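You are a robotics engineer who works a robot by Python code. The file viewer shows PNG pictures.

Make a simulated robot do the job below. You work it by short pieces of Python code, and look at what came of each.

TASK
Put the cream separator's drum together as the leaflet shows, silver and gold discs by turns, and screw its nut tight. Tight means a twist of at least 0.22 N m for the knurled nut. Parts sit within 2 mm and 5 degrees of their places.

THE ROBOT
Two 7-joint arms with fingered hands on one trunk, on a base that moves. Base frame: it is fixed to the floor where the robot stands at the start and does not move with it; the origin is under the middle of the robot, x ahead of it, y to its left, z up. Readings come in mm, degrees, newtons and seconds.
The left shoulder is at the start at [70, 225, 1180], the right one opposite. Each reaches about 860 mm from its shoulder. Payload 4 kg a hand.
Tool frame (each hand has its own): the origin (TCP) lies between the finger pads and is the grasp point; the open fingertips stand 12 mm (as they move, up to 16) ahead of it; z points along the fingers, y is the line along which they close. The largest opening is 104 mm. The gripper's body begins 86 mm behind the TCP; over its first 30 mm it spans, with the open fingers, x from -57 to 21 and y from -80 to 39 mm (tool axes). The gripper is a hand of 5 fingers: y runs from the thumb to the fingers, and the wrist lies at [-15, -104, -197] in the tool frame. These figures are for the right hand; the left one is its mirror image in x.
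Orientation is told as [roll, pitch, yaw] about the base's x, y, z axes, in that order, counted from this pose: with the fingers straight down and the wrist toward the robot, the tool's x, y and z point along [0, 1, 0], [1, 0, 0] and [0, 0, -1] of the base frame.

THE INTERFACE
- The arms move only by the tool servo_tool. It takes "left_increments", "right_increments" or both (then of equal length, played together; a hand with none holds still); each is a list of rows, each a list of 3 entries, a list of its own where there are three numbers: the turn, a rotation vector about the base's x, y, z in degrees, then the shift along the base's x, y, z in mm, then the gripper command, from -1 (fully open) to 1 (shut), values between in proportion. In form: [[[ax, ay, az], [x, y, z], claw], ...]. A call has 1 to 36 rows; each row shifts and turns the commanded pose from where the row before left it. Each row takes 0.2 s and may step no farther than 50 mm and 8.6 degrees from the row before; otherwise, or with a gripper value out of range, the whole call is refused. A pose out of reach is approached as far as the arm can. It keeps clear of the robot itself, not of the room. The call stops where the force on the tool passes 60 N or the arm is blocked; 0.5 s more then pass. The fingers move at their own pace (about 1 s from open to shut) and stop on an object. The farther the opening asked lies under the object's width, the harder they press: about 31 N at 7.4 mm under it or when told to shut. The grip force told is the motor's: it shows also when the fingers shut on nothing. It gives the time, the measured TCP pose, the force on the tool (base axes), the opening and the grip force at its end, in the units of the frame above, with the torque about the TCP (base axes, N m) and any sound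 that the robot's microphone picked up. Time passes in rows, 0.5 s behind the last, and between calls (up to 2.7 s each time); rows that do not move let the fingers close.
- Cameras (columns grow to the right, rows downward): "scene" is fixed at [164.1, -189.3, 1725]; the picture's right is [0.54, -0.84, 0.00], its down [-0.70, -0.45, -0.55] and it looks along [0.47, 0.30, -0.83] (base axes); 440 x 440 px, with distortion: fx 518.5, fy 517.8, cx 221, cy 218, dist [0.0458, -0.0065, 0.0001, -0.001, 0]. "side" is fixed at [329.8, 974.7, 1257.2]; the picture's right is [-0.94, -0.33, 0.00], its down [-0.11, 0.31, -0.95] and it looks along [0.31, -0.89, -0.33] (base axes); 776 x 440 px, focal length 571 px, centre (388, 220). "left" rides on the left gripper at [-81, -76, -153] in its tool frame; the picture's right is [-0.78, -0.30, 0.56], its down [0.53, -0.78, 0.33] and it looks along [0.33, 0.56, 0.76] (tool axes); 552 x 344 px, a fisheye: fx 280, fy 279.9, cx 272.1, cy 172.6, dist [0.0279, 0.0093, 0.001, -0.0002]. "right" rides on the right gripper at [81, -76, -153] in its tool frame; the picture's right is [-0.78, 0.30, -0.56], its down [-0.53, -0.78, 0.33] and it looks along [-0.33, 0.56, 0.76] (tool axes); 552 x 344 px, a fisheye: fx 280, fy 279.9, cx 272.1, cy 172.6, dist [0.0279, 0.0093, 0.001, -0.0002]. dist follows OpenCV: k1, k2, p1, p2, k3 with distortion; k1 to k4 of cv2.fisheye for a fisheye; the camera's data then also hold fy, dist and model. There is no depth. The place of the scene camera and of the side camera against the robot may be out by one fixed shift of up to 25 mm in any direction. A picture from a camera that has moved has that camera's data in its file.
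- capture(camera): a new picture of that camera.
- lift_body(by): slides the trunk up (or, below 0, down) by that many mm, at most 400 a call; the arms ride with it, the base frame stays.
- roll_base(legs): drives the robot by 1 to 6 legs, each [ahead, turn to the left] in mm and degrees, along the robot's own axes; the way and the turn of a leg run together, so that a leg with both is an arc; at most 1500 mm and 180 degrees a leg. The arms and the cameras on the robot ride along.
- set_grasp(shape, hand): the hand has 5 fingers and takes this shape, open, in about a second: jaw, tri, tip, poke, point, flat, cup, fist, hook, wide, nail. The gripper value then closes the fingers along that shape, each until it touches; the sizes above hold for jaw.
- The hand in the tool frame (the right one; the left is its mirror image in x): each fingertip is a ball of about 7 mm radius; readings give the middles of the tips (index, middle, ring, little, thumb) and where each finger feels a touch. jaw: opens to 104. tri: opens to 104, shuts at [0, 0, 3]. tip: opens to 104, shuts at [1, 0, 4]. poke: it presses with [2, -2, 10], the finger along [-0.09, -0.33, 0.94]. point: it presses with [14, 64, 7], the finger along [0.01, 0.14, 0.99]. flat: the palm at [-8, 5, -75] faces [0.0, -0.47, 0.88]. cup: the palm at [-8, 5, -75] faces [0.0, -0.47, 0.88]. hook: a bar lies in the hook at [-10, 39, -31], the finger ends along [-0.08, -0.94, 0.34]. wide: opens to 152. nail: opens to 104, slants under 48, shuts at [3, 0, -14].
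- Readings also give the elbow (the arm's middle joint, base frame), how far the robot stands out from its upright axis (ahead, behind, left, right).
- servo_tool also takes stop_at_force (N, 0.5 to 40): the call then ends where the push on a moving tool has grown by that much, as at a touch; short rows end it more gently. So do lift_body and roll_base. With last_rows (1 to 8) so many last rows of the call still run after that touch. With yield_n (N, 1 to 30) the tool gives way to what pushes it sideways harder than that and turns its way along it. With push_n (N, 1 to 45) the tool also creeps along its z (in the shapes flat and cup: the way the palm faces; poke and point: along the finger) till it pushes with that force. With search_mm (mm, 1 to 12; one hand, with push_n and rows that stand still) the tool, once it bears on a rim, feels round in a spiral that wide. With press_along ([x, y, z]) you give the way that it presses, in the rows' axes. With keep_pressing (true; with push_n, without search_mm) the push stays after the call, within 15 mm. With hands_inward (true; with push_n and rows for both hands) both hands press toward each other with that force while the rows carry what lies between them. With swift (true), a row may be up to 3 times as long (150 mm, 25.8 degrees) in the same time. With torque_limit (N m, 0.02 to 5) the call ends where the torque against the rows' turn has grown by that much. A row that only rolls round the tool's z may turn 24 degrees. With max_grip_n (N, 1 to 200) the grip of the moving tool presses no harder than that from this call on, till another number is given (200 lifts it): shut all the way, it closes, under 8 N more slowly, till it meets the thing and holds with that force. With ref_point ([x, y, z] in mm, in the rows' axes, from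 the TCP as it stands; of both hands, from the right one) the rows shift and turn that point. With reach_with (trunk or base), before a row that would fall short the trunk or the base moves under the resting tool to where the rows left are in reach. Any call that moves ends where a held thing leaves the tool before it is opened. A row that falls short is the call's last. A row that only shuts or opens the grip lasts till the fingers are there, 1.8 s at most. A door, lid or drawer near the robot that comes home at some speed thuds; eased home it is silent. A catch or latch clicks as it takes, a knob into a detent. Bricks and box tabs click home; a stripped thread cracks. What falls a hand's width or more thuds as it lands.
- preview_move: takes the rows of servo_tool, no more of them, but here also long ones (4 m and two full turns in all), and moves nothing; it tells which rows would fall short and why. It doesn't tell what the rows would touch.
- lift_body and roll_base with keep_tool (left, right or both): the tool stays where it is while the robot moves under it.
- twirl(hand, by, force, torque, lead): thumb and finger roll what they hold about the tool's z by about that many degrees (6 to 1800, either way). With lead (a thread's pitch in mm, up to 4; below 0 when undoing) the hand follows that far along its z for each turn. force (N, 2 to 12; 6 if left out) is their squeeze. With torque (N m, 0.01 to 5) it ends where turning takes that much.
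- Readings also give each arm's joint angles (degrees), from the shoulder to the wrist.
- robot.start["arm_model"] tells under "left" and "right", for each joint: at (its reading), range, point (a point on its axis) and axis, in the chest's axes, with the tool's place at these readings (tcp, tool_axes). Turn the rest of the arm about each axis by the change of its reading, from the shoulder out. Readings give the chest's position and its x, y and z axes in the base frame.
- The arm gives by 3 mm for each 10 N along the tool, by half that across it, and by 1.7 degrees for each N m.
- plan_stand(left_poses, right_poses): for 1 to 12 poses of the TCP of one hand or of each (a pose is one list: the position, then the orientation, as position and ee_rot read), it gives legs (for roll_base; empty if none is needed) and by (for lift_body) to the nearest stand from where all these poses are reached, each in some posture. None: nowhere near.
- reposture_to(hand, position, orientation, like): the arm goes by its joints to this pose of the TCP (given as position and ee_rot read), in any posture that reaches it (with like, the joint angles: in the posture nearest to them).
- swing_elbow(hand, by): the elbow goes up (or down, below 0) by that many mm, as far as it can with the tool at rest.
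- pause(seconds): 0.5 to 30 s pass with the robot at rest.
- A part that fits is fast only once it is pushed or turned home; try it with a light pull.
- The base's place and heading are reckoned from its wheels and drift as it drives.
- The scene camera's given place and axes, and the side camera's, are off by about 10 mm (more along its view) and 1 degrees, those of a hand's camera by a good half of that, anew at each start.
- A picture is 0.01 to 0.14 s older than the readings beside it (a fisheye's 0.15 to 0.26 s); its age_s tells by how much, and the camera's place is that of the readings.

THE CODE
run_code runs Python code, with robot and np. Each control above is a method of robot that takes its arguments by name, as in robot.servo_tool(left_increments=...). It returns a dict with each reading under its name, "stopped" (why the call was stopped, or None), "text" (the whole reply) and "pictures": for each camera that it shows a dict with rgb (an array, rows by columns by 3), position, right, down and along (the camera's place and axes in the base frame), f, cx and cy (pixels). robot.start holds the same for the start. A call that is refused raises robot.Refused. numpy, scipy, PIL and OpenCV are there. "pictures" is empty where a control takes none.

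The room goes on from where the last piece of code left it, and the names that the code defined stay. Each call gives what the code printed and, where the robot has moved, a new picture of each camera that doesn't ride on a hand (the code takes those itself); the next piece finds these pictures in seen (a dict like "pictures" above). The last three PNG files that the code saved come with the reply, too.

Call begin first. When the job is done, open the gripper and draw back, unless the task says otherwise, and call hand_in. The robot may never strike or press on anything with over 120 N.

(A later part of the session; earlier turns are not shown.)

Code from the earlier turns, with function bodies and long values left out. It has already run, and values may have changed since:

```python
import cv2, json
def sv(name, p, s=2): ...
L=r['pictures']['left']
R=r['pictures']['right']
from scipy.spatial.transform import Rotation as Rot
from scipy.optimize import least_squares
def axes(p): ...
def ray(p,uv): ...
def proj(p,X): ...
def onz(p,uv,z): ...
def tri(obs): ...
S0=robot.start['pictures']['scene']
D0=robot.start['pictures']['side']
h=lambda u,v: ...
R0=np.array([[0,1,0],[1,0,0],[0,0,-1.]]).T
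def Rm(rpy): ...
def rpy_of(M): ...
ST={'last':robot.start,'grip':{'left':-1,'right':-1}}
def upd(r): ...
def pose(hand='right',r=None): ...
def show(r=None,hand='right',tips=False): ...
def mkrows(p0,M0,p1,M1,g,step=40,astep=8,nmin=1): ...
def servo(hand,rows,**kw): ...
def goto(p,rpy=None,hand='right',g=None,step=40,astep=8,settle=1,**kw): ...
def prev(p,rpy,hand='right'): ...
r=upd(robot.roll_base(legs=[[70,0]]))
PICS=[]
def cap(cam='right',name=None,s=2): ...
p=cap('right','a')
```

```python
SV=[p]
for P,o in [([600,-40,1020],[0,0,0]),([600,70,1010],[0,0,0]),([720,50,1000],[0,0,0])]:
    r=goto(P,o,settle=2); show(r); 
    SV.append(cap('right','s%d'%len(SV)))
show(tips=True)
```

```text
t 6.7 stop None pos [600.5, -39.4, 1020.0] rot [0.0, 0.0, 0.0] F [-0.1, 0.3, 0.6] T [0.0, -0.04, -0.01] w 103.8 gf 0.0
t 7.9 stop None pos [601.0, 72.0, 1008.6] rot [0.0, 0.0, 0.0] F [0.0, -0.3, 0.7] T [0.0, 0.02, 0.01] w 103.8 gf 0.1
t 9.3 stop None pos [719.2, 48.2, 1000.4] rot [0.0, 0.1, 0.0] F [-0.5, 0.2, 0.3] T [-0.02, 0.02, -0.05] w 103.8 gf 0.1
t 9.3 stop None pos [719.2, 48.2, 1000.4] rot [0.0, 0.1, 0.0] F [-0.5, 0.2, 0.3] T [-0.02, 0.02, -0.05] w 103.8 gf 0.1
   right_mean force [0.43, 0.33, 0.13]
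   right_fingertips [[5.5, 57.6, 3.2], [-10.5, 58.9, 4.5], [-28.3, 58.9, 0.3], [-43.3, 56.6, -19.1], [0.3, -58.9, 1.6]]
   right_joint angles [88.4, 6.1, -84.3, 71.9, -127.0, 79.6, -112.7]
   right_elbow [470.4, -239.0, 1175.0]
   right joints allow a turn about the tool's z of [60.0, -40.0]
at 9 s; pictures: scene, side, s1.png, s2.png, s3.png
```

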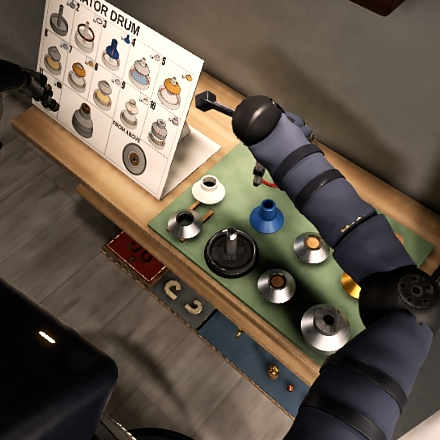

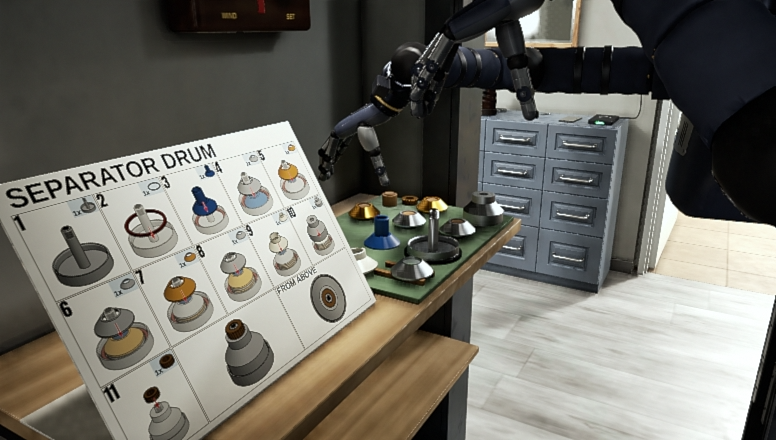

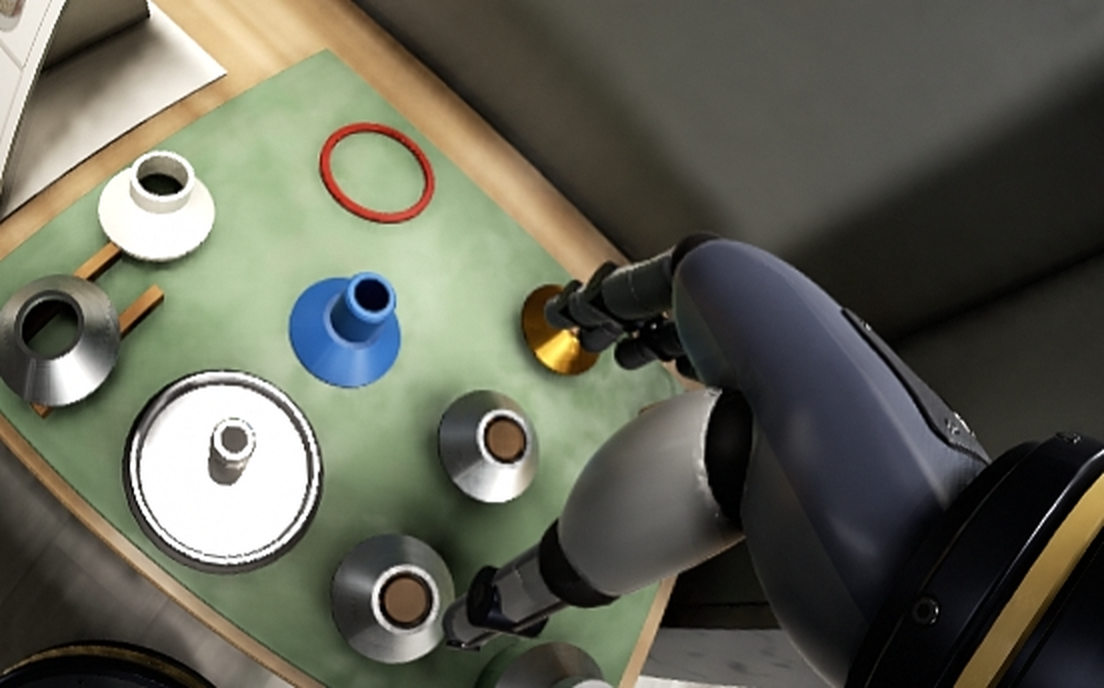

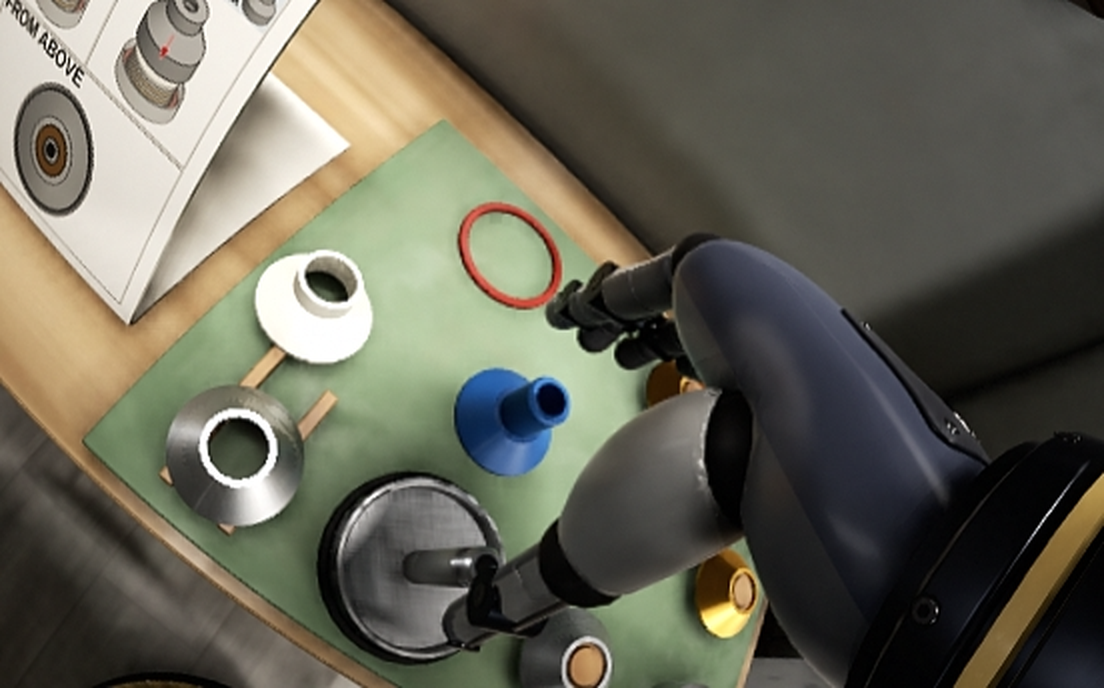

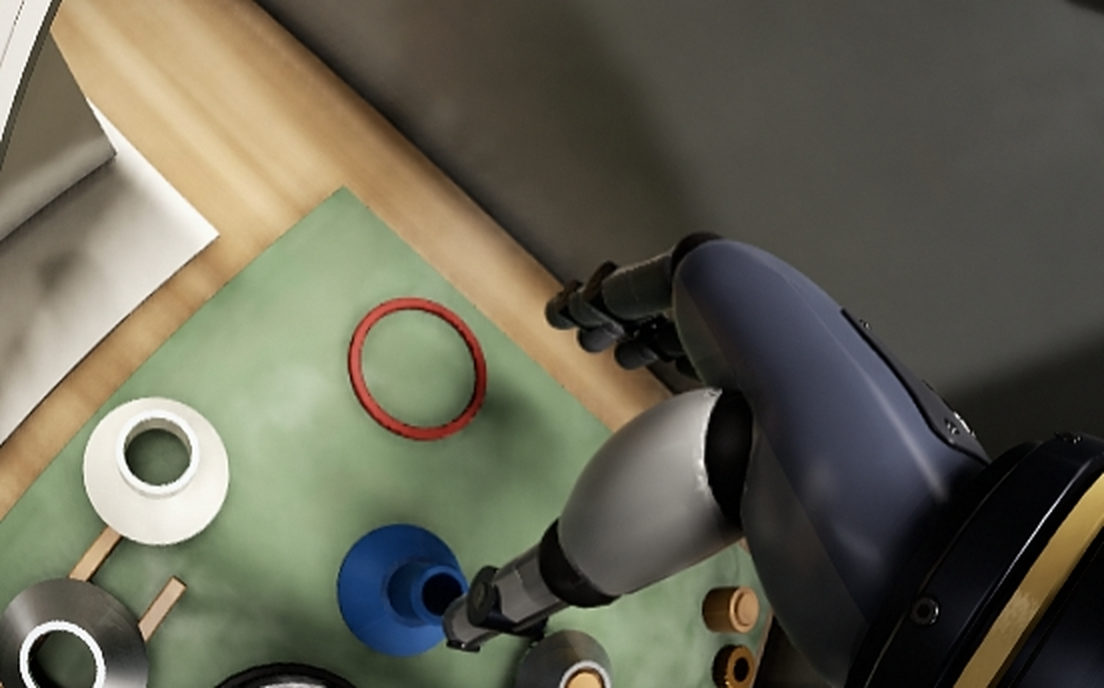

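```python
CMD={h_:[pose(h_)[0],Rm([0,0,0])] for h_ in('left','right')}
LOG=[]
def servo(hand,rows,**kw):
    r=robot.servo_tool(**{hand+'_increments':rows},**kw); ST['grip'][hand]=rows[-1][2]; upd(r)
    p,M=CMD[hand]; p=p.copy()
    for a,d,g in rows:
        p=p+np.array(d); M=Rot.from_rotvec(a,degrees=True).as_matrix()@M
    pm,Mm=pose(hand)
    if r['stopped'] or 'push_n' in kw or 'yield_n' in kw or 'ref_point' in kw or np.linalg.norm(pm-p)>6:
        if np.degrees(Rot.from_matrix(Mm@M.T).magnitude())>0.8: M=Mm
        CMD[hand]=[pm,M]; LOG.append(None)
    else:
        CMD[hand]=[p,M]; LOG.append(pm-p)
    return r
def goto(p,rpy=None,hand='right',g=None,step=40,astep=8,settle=1,**kw):
    p0,M0=CMD[hand]; M1=M0 if rpy is None else Rm(rpy)
    g=ST['grip'][hand] if g is None else g
    rows=mkrows(p0,M0,p,M1,g,step,astep)+[[[0,0,0],[0,0,0],float(g)]]*settle
    while rows:
        r=servo(hand,rows[:36],**kw); rows=rows[36:]
        if r['stopped']: break
    return r
def cap(cam='right',name=None,s=2):
    p=robot.capture(camera=cam)['pictures'][cam]
    if cam in('right','left'):
        p['tcp'],p['R']=pose(cam); p['cam']=cam; p['cmd']=CMD[cam][0].copy(); p['cmdR']=CMD[cam][1].copy()
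    PICS.append(p); p['id']=len(PICS)-1
    if name: sv(name,p,s)
    return p
for P,o in [([700,-130,1000],[0,0,0]),([600,-170,1000],[0,0,0]),([640,-20,1020],[0,0,40]),([600,80,1020],[0,0,40]),([640,-60,1020],[0,0,0]),([600,-60,1020],[0,0,-45])]:
    r=goto(P,o,settle=2); show(r); print(LOG[-1])
    SV.append(cap('right','s%d'%len(SV)))
    if r['stopped']: break
show(tips=True)
def mont(ps,name,cols=2,s=1.5):
    a=[p['rgb'] if isinstance(p,dict) else p for p in ps]
    while len(a)%cols: a.append(np.zeros_like(a[0]))
    sv(name,np.vstack([np.hstack(a[i:i+cols]) for i in range(0,len(a),cols)]),s)
import os
for i in range(4,10):
    if os.path.exists('s%d.png'%i): os.remove('s%d.png'%i)
mont(SV[4:],'m')
```

```text
t 11.2 stop None pos [700.9, -131.2, 1000.3] rot [0.0, 0.0, 0.0] F [-0.6, -1.0, 0.5] T [0.06, -0.02, -0.01] w 103.8 gf 0.1
[ 0.9 -1.2  0.3]
t 12.4 stop None pos [601.3, -170.1, 999.2] rot [0.0, 0.0, 0.0] F [-0.3, -0.8, 1.4] T [0.0, 0.01, -0.01] w 103.8 gf 0.0
[ 1.3 -0.1 -0.8]
t 14.0 stop None pos [640.5, -19.6, 1019.5] rot [0.2, -0.1, 40.1] F [0.1, 0.1, 0.8] T [0.01, -0.02, -0.01] w 103.8 gf 0.1
[ 0.5  0.4 -0.5]
t 15.3 stop None pos [602.9, 80.1, 1019.9] rot [0.0, -0.1, 39.8] F [0.8, 0.0, 0.2] T [0.01, -0.02, -0.01] w 103.8 gf 0.2
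[ 2.9  0.1 -0.1]
t 17.1 stop None pos [640.4, -60.2, 1021.0] rot [0.2, 0.0, 0.2] F [-0.1, -0.1, 0.4] T [-0.02, 0.03, -0.02] w 103.8 gf 0.1
[ 0.4 -0.2  1. ]
t 19.1 stop None pos [601.4, -60.2, 1021.1] rot [0.2, -0.1, -44.8] F [-0.2, -0.2, 0.1] T [-0.01, 0.01, -0.02] w 103.8 gf 0.1
[ 1.4 -0.2  1.1]
t 19.1 stop None pos [601.4, -60.2, 1021.1] rot [0.2, -0.1, -44.8] F [-0.2, -0.2, 0.1] T [-0.01, 0.01, -0.02] w 103.8 gf 0.1
   right_mean force [-0.08, 0.06, 0.36]
   right_fingertips [[5.5, 57.6, 3.2], [-10.5, 58.9, 4.5], [-28.3, 58.9, 0.3], [-43.3, 56.6, -19.1], [0.3, -58.9, 1.6]]
   right_joint angles [98.9, 17.0, -93.9, 100.5, -112.2, 109.1, -56.7]
   right_elbow [456.1, -303.0, 1230.9]
   right joints allow a turn about the tool's z of [260.0, -100.0]
at 19 s; pictures: scene, side, m.png
```

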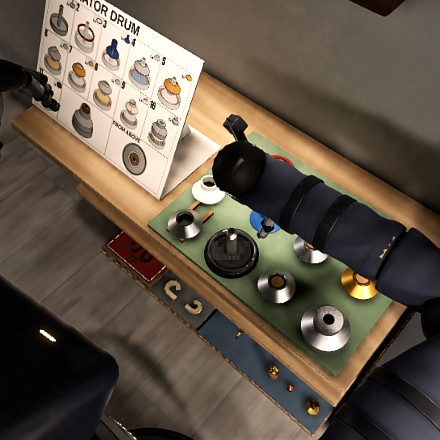

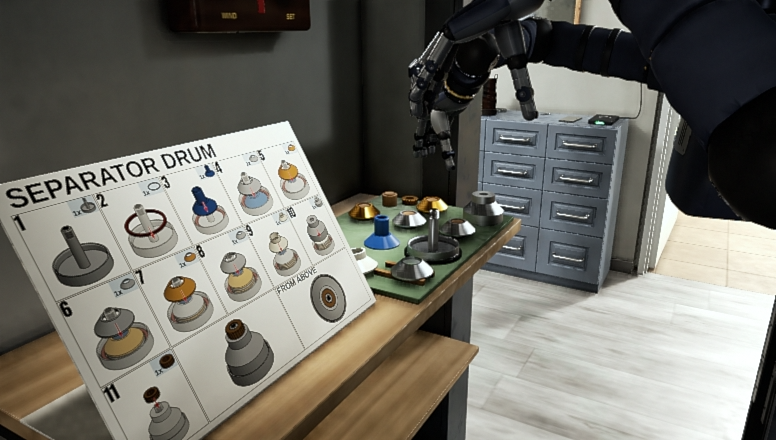

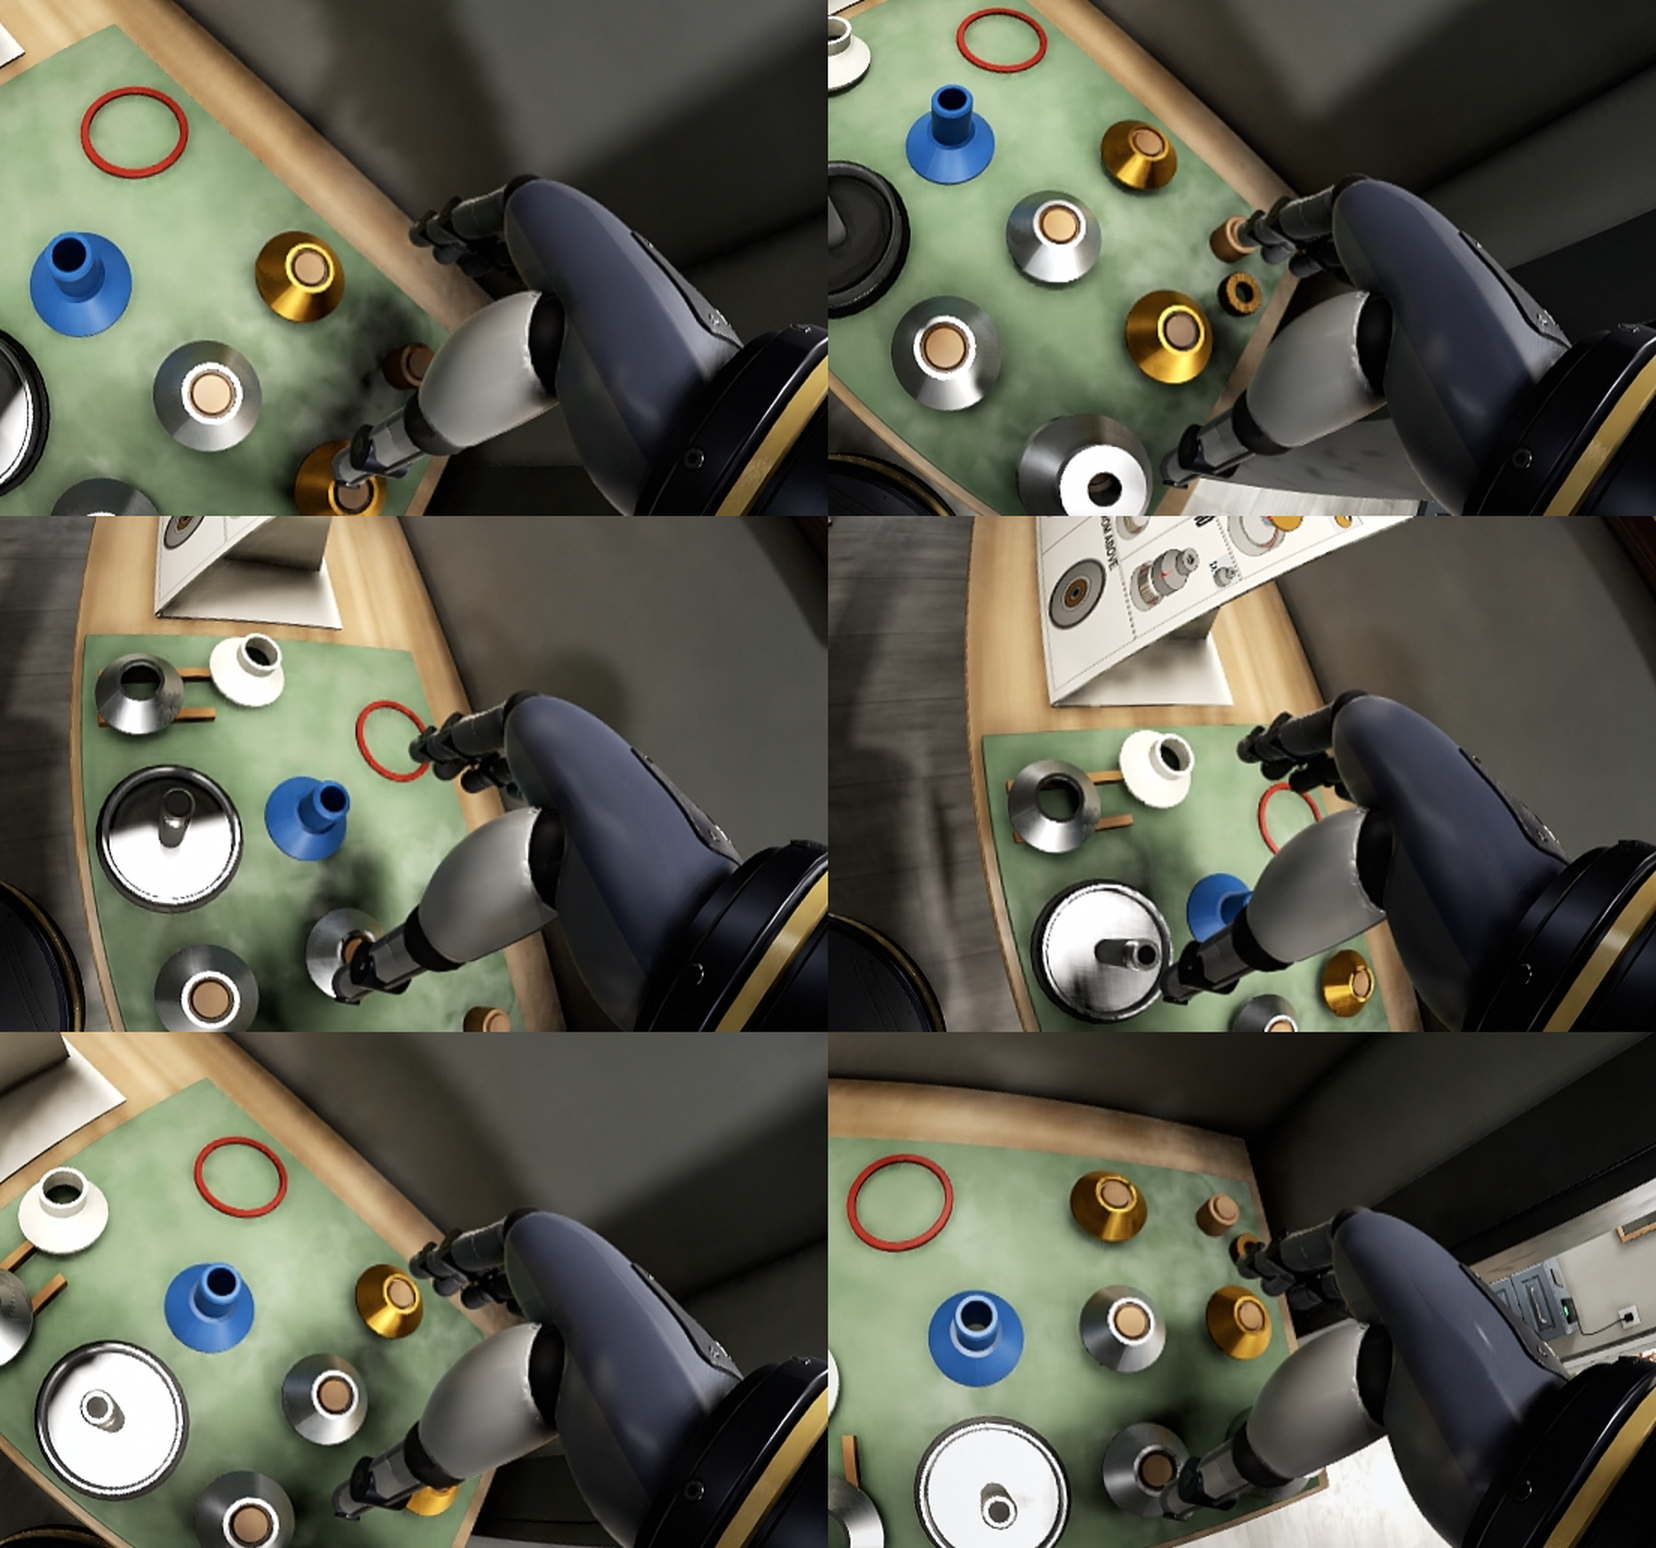

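```python
O={}
def add(i,s,off,**kw):
    for k,(u,v) in kw.items(): O.setdefault(k,[]).append((i,np.array([(u-off[0]+.5)/s-.5,(v-off[1]+.5)/s-.5])))
add(0,2,(0,0),ring=(308,173),blue=(285,261),white=(143,177),gf=(459,286),sm=(388,371),sn=(299,483),gn=(494,462),spare=(547,371),hood=(436,594),sp=(177,349),c1=(276,75),nut=(547,425),stick=(62,283))
add(1,2,(0,0),ring=(377,172),blue=(372,295),white=(162,174),sm=(504,439),sn=(406,600),sp=(234,438),c1=(327,48),stick=(50,328))
add(2,2,(0,0),ring=(510,255),blue=(549,401),white=(329,277),sn=(587,665),gn=(743,590),c1=(444,119),stick=(238,447),c2=(83,441))
add(3,2,(0,0),ring=(417,368),white=(158,451),c1=(343,185),spare=(743,608),stick=(62,665))
add(4,1.5,(0,0),ring=(134,132),blue=(68,252),gf=(311,267),sm=(212,394))
add(5,1.5,(828,0),ring=(1002,40),blue=(952,99),gf=(1148,141),sm=(1062,223),sn=(944,347),gn=(1182,329),hood=(1103,488),nut=(1242,292))
add(6,1.5,(0,516),ring=(393,741),blue=(331,799),white=(261,652),stick=(142,681),sp=(177,803),sn=(210,999),c1=(411,651),c2=(86,634))
add(7,1.5,(828,516),white=(1171,756),stick=(1060,800),sp=(1143,956),gf=(1361,983),c2=(983,735))
add(8,1.5,(0,1032),ring=(240,1177),blue=(221,1280),white=(62,1183),sp=(97,1407),sm=(336,1396),gf=(401,1293),sn=(249,1524),c1=(207,1077))
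add(9,1.5,(828,1032),ring=(900,1202),blue=(975,1312),gf=(1115,1195),sm=(1130,1320),gn=(1251,1316),sp=(998,1512),sn=(1158,1472),spare=(1220,1208))
# nominal mount
T0=np.mean([p['R'].T@(p['position']-p['tcp']) for p in SV],0); A0=np.mean([axes(p)@p['R'] for p in SV],0)
u,s_,vt=np.linalg.svd(A0);A0=u@vt
print(T0,A0)
def mkcam(p,cal,dp=np.zeros(3),dr=np.zeros(3),base=None):
    q=dict(p); tcp,Rr=base if base is not None else (p['tcp'],p['R'])
    Rr=Rot.from_rotvec(dr,degrees=True).as_matrix()@Rr
    q['position']=tcp+dp+Rr@(T0+cal[:3])
    A=Rot.from_rotvec(cal[3:6],degrees=True).as_matrix()@A0@Rr.T
    q['right'],q['down'],q['along']=A; return q
names=list(O); X0=np.array([tri([(SV[i],uv) for i,uv in O[k]])[0] for k in names]); n=len(SV)
def res(x):
    cal=x[:6]; dv=x[6:6+6*n].reshape(n,6); X=x[6+6*n:].reshape(-1,3)
    cams=[mkcam(p,cal,d[:3],d[3:]) for p,d in zip(SV,dv)]
    o=[(proj(cams[i],X[j])-uv)/0.5 for j,k in enumerate(names) for i,uv in O[k]]
    return np.r_[np.concatenate(o),(dv[:,:3]/0.7).ravel(),(dv[:,3:]/0.08).ravel(),cal[:3]/5,cal[3:]/0.7]
sol=least_squares(res,np.r_[np.zeros(6+6*n),X0.ravel()],loss='soft_l1')
x=sol.x; CAL=x[:6]; DV=x[6:6+6*n].reshape(n,6); XP=dict(zip(names,x[6+6*n:].reshape(-1,3)))
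cov=np.linalg.inv(sol.jac.T@sol.jac); sd=np.sqrt(np.diag(cov))
print('cal',CAL,sd[:6],'rms',np.sqrt(np.mean(sol.fun**2)));print(DV)
for j,k in enumerate(names): print(k,XP[k],sd[6+6*n+3*j:9+6*n+3*j])
```

```text
[  80.31  -75.6  -151.87] [[-0.78  0.3  -0.56]
 [-0.53 -0.78  0.33]
 [-0.33  0.56  0.76]]
cal [-4.81  1.11 -0.25 -0.49 -0.19 -0.58] [1.25 1.38 5.01 0.22 0.21 0.22] rms 1.0125839500170644
[[ 1.7   0.14 -1.39 -0.02  0.    0.01]
 [-0.08  0.67 -0.52 -0.02  0.01 -0.02]
 [-0.07 -0.62  0.68 -0.03 -0.01 -0.05]
 [ 1.21 -0.08 -0.22  0.   -0.01  0.01]
 [ 0.46  1.09 -0.17  0.02 -0.02  0.03]
 [-0.58 -0.79  0.63  0.01  0.   -0.05]
 [-0.22 -0.82  0.54 -0.01  0.04  0.04]
 [-0.39  1.07  0.83  0.01  0.    0.01]
 [-0.06 -0.99 -0.27 -0.02 -0.01 -0.  ]
 [-0.54  0.44 -0.26  0.02 -0.01  0.01]]
ring [791.27  69.37 870.73] [1.69 1.25 5.39]
blue [676.97  28.03 921.22] [1.21 1.01 5.23]
white [675.26 160.57 906.39] [1.54 1.27 5.42]
gf [761.78 -97.98 900.37] [1.74 1.47 5.46]
sm [657.18 -79.45 900.44] [1.25 1.13 5.48]
sn [551.64 -59.47 900.63] [1.03 0.94 5.28]
gn [ 637.8  -185.78  900.3 ] [1.44 1.64 5.65]
spare [ 743.09 -204.61  895.35] [1.92 2.72 5.83]
hood [ 521.85 -168.45  926.21] [ 1.31  3.24 10.19]
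sp [571.1   46.85 953.23] [1.01 0.96 5.29]
c1 [869.77 166.05 871.27] [2.93 1.63 5.83]
nut [ 699.31 -226.76  886.41] [ 9.4   7.61 15.83]
stick [578.68 155.24 898.15] [1.25 1.18 5.32]
c2 [545.73 223.01 875.2 ] [1.44 1.91 5.93]
at 19 s; pictures: none, as the robot has not moved
```

```python
for P,o in [([640,0,1020],[-25,0,0]),([570,-20,1015],[0,-30,0]),([640,-60,1020],[25,0,0]),([600,-170,1000],[0,-25,0])]:
    r=goto(P,o,settle=2); show(r); print(LOG[-1])
    SV.append(cap('right'))
    if r['stopped']: break
show(tips=True)
mont(SV[10:],'m')
```

```text
t 21.1 stop None pos [639.3, -0.7, 1020.7] rot [-25.0, 0.1, -0.1] F [0.1, 0.2, 0.1] T [0.0, -0.04, -0.03] w 103.8 gf 0.1
[-0.7 -0.7  0.7]
t 22.6 stop None pos [570.8, -20.0, 1016.2] rot [0.2, -29.9, 0.0] F [0.3, 0.9, -0.2] T [-0.02, 0.03, 0.02] w 103.8 gf 0.2
[0.8 0.  1.2]
t 24.2 stop None pos [640.4, -60.4, 1019.4] rot [25.0, -0.1, 0.1] F [-0.7, 0.5, -0.1] T [-0.01, -0.03, 0.0] w 103.8 gf 0.1
[ 0.4 -0.4 -0.6]
t 25.8 stop None pos [600.9, -169.9, 1000.6] rot [-0.2, -25.0, -0.1] F [-0.4, 0.0, -0.1] T [-0.01, -0.02, 0.01] w 103.8 gf 0.0
[0.9 0.1 0.6]
t 25.8 stop None pos [600.9, -169.9, 1000.6] rot [-0.2, -25.0, -0.1] F [-0.4, 0.0, -0.1] T [-0.01, -0.02, 0.01] w 103.8 gf 0.0
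   right_mean force [-0.18, -0.32, 0.08]
   right_fingertips [[5.5, 57.6, 3.2], [-10.5, 58.9, 4.5], [-28.3, 58.9, 0.3], [-43.3, 56.6, -19.1], [0.3, -58.9, 1.6]]
   right_joint angles [104.2, 51.9, -115.4, 133.7, -158.2, 74.3, -79.7]
   right_elbow [351.8, -473.6, 1223.5]
   right joints allow a turn about the tool's z of [300.0, -60.0]
at 26 s; pictures: scene, side, m.png
```

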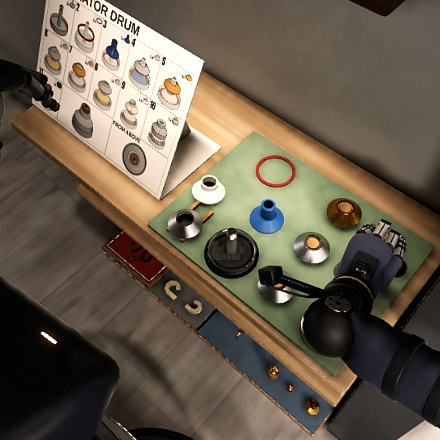

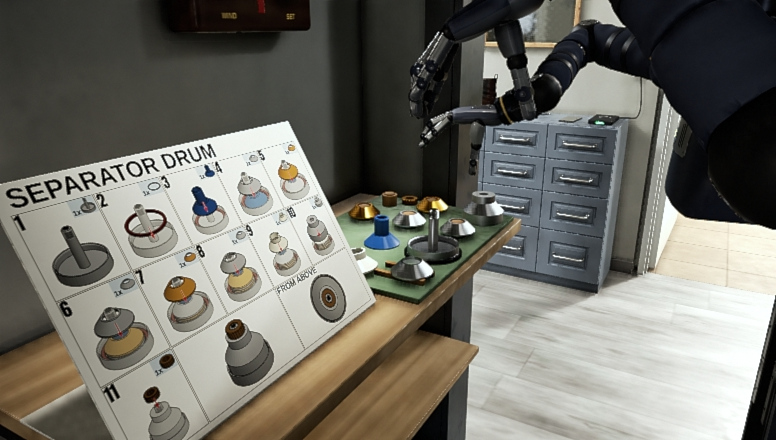

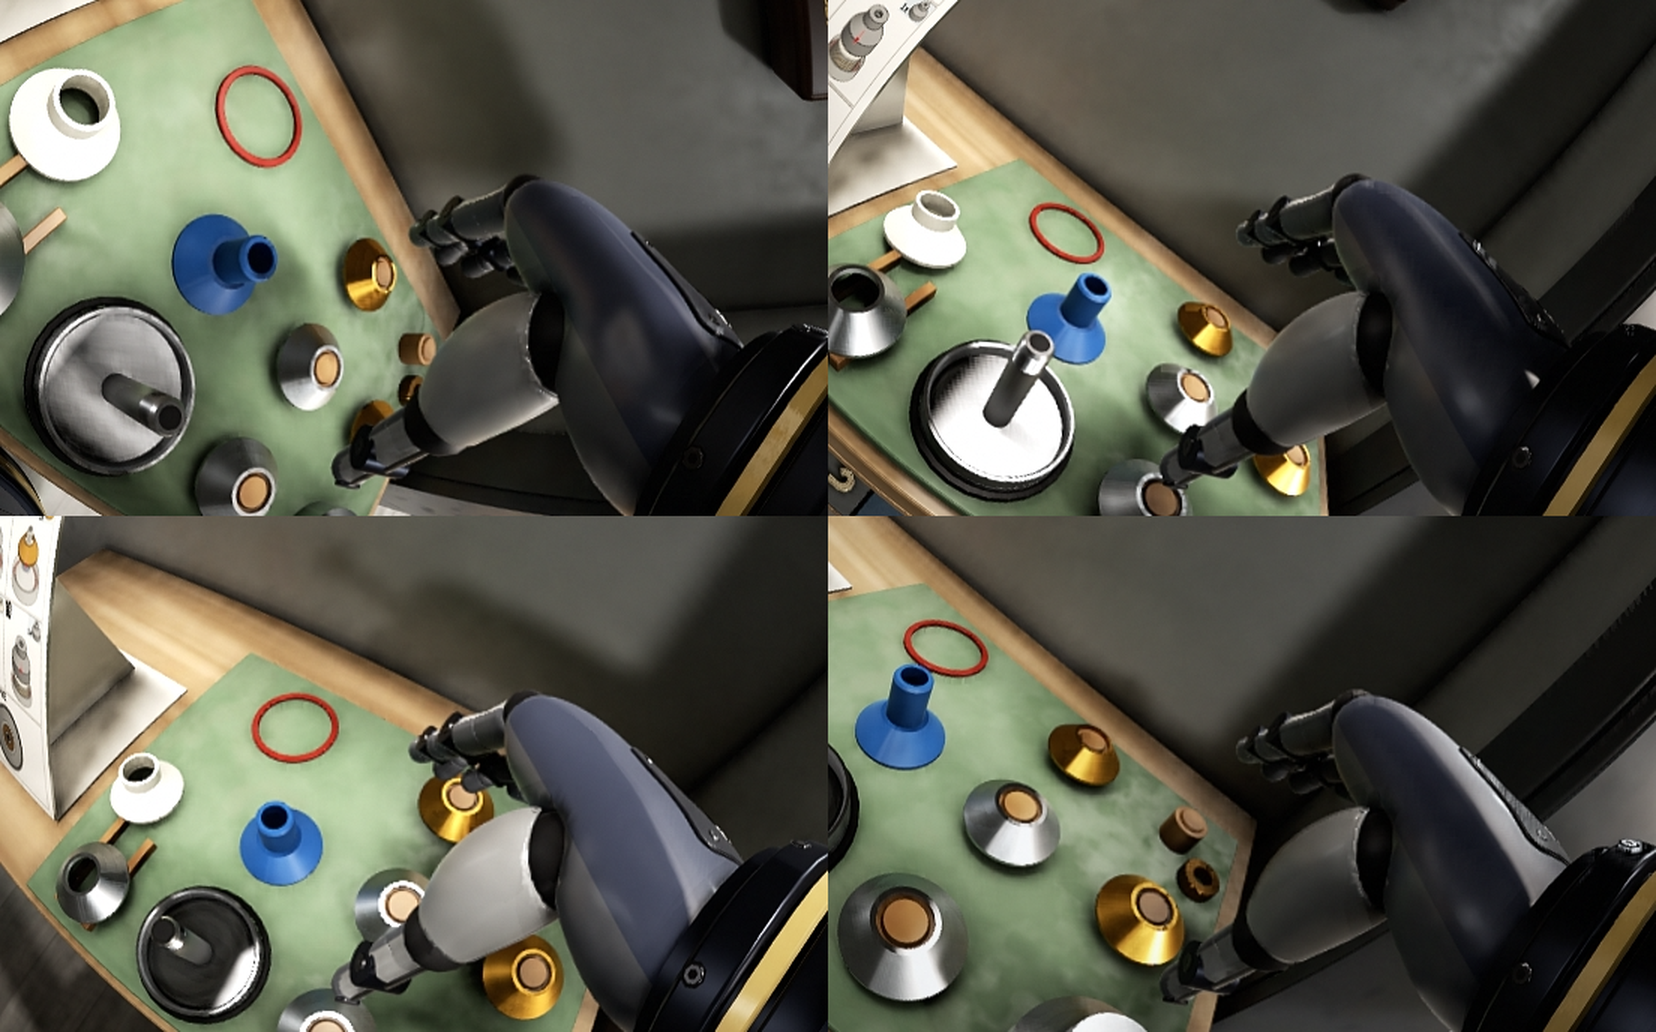

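```python
r=goto([620,-60,1040],[0,0,0])
add(10,1.5,(0,0),ring=(259,116),blue=(259,257),white=(84,97),gf=(385,271),sm=(327,369),sn=(256,492),sp=(166,417),spare=(426,349))
add(11,1.5,(828,0),ring=(1067,233),blue=(1096,286),white=(937,205),gf=(1217,317),sm=(1197,387),sp=(1039,343),c1=(1019,158),stick=(857,287))
add(12,1.5,(0,516),ring=(295,727),blue=(273,814),white=(138,768),sp=(168,928),stick=(82,866),c1=(251,654),gn=(533,972),c2=(28,886))
add(13,1.5,(828,516),ring=(946,647),blue=(914,676),gf=(1093,740),sm=(1021,804),sn=(906,921),gn=(1155,908),spare=(1191,823),nut=(1202,877),c1=(924,583))
names=list(O); X0=np.array([XP[k] for k in names]); n=len(SV)
sol=least_squares(res,np.r_[CAL,np.zeros(6*n),X0.ravel()],loss='soft_l1')
x=sol.x; CAL=x[:6]; DV=x[6:6+6*n].reshape(n,6); XP=dict(zip(names,x[6+6*n:].reshape(-1,3)))
cov=np.linalg.inv(sol.jac.T@sol.jac); sd=np.sqrt(np.diag(cov))
print('cal',CAL,sd[:6],'rms',np.sqrt(np.mean(sol.fun**2)))
for j,k in enumerate(names): print(k,XP[k],sd[6+6*n+3*j:9+6*n+3*j])
CAMS=[mkcam(p,CAL,d[:3],d[3:]) for p,d in zip(SV,DV)]
def circ(c,r,N=48,th=None):
    th=np.linspace(0,2*np.pi,N,endpoint=False) if th is None else th
    return np.array(c)+r*np.c_[np.cos(th),np.sin(th),0*th]
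def crop(cam,c,half=45,s=5,circles=(),pts=()):
    uv=proj(cam,c); u0,v0=int(round(uv[0]))-half,int(round(uv[1]))-half
    a=np.pad(cam['rgb'],((300,300),(300,300),(0,0)))[v0+300:v0+300+2*half,u0+300:u0+300+2*half]
    if a.shape[:2]!=(2*half,2*half): return np.zeros((2*half*s,2*half*s,3),np.uint8)
    a=cv2.resize(a,None,fx=s,fy=s,interpolation=cv2.INTER_CUBIC)
    cols=[(255,0,255),(0,255,255),(255,255,0),(255,60,60),(60,60,255),(0,255,0)]
    for j,(cc,rr) in enumerate(circles):
        for q in (proj(cam,circ(cc,rr,36))-[u0,v0]+.5)*s-.5: cv2.circle(a,(int(round(q[0])),int(round(q[1]))),1,cols[j%6],-1)
    for P in pts:
        q=(proj(cam,P)-[u0,v0]+.5)*s-.5; cv2.drawMarker(a,(int(round(q[0])),int(round(q[1]))),(255,0,0),cv2.MARKER_CROSS,9,1)
    return a
def at(k,z): return np.r_[XP[k][:2],z]
ims=[crop(CAMS[i],at('sp',895),65,4) for i in (1,2,10,11,12,5)]
mont(ims,'m',3,1)
ims=[crop(CAMS[i],at(k,890),40,5) for i,k in ((11,'blue'),(10,'blue'),(11,'white'),(10,'white'),(13,'sm'),(13,'sn'),(13,'gn'),(13,'nut'),(2,'stick'),(11,'stick'),(0,'hood'),(5,'nut'))]
mont(ims,'m2',4,1)
```

```text
cal [-3.94  1.52 -3.39 -0.39 -0.03 -0.33] [1.14 1.1  1.43 0.17 0.15 0.16] rms 1.269368902435374
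ring [789.7   70.66 873.9 ] [1.29 1.14 1.39]
blue [675.65  28.95 924.85] [0.96 0.98 1.2 ]
white [674.25 161.74 908.13] [1.15 1.2  1.5 ]
gf [761.69 -96.9  902.54] [1.36 1.21 1.5 ]
sm [656.16 -78.24 903.72] [0.96 1.02 1.32]
sn [551.19 -59.26 903.49] [0.89 0.94 1.35]
gn [ 637.51 -185.64  902.23] [1.2  1.32 1.65]
spare [ 742.84 -204.35  897.18] [1.43 1.51 1.51]
hood [ 521.53 -168.38  929.29] [1.12 3.   8.11]
sp [570.4   47.45 956.48] [0.88 0.96 1.26]
c1 [869.52 168.15 871.22] [2.15 1.55 2.11]
nut [ 699.49 -226.59  888.67] [2.52 2.11 3.17]
stick [577.69 155.6  902.6 ] [1.   1.17 1.42]
c2 [544.38 224.38 874.46] [1.19 1.84 3.44]
at 27 s; pictures: scene, side, m.png, m2.png
```

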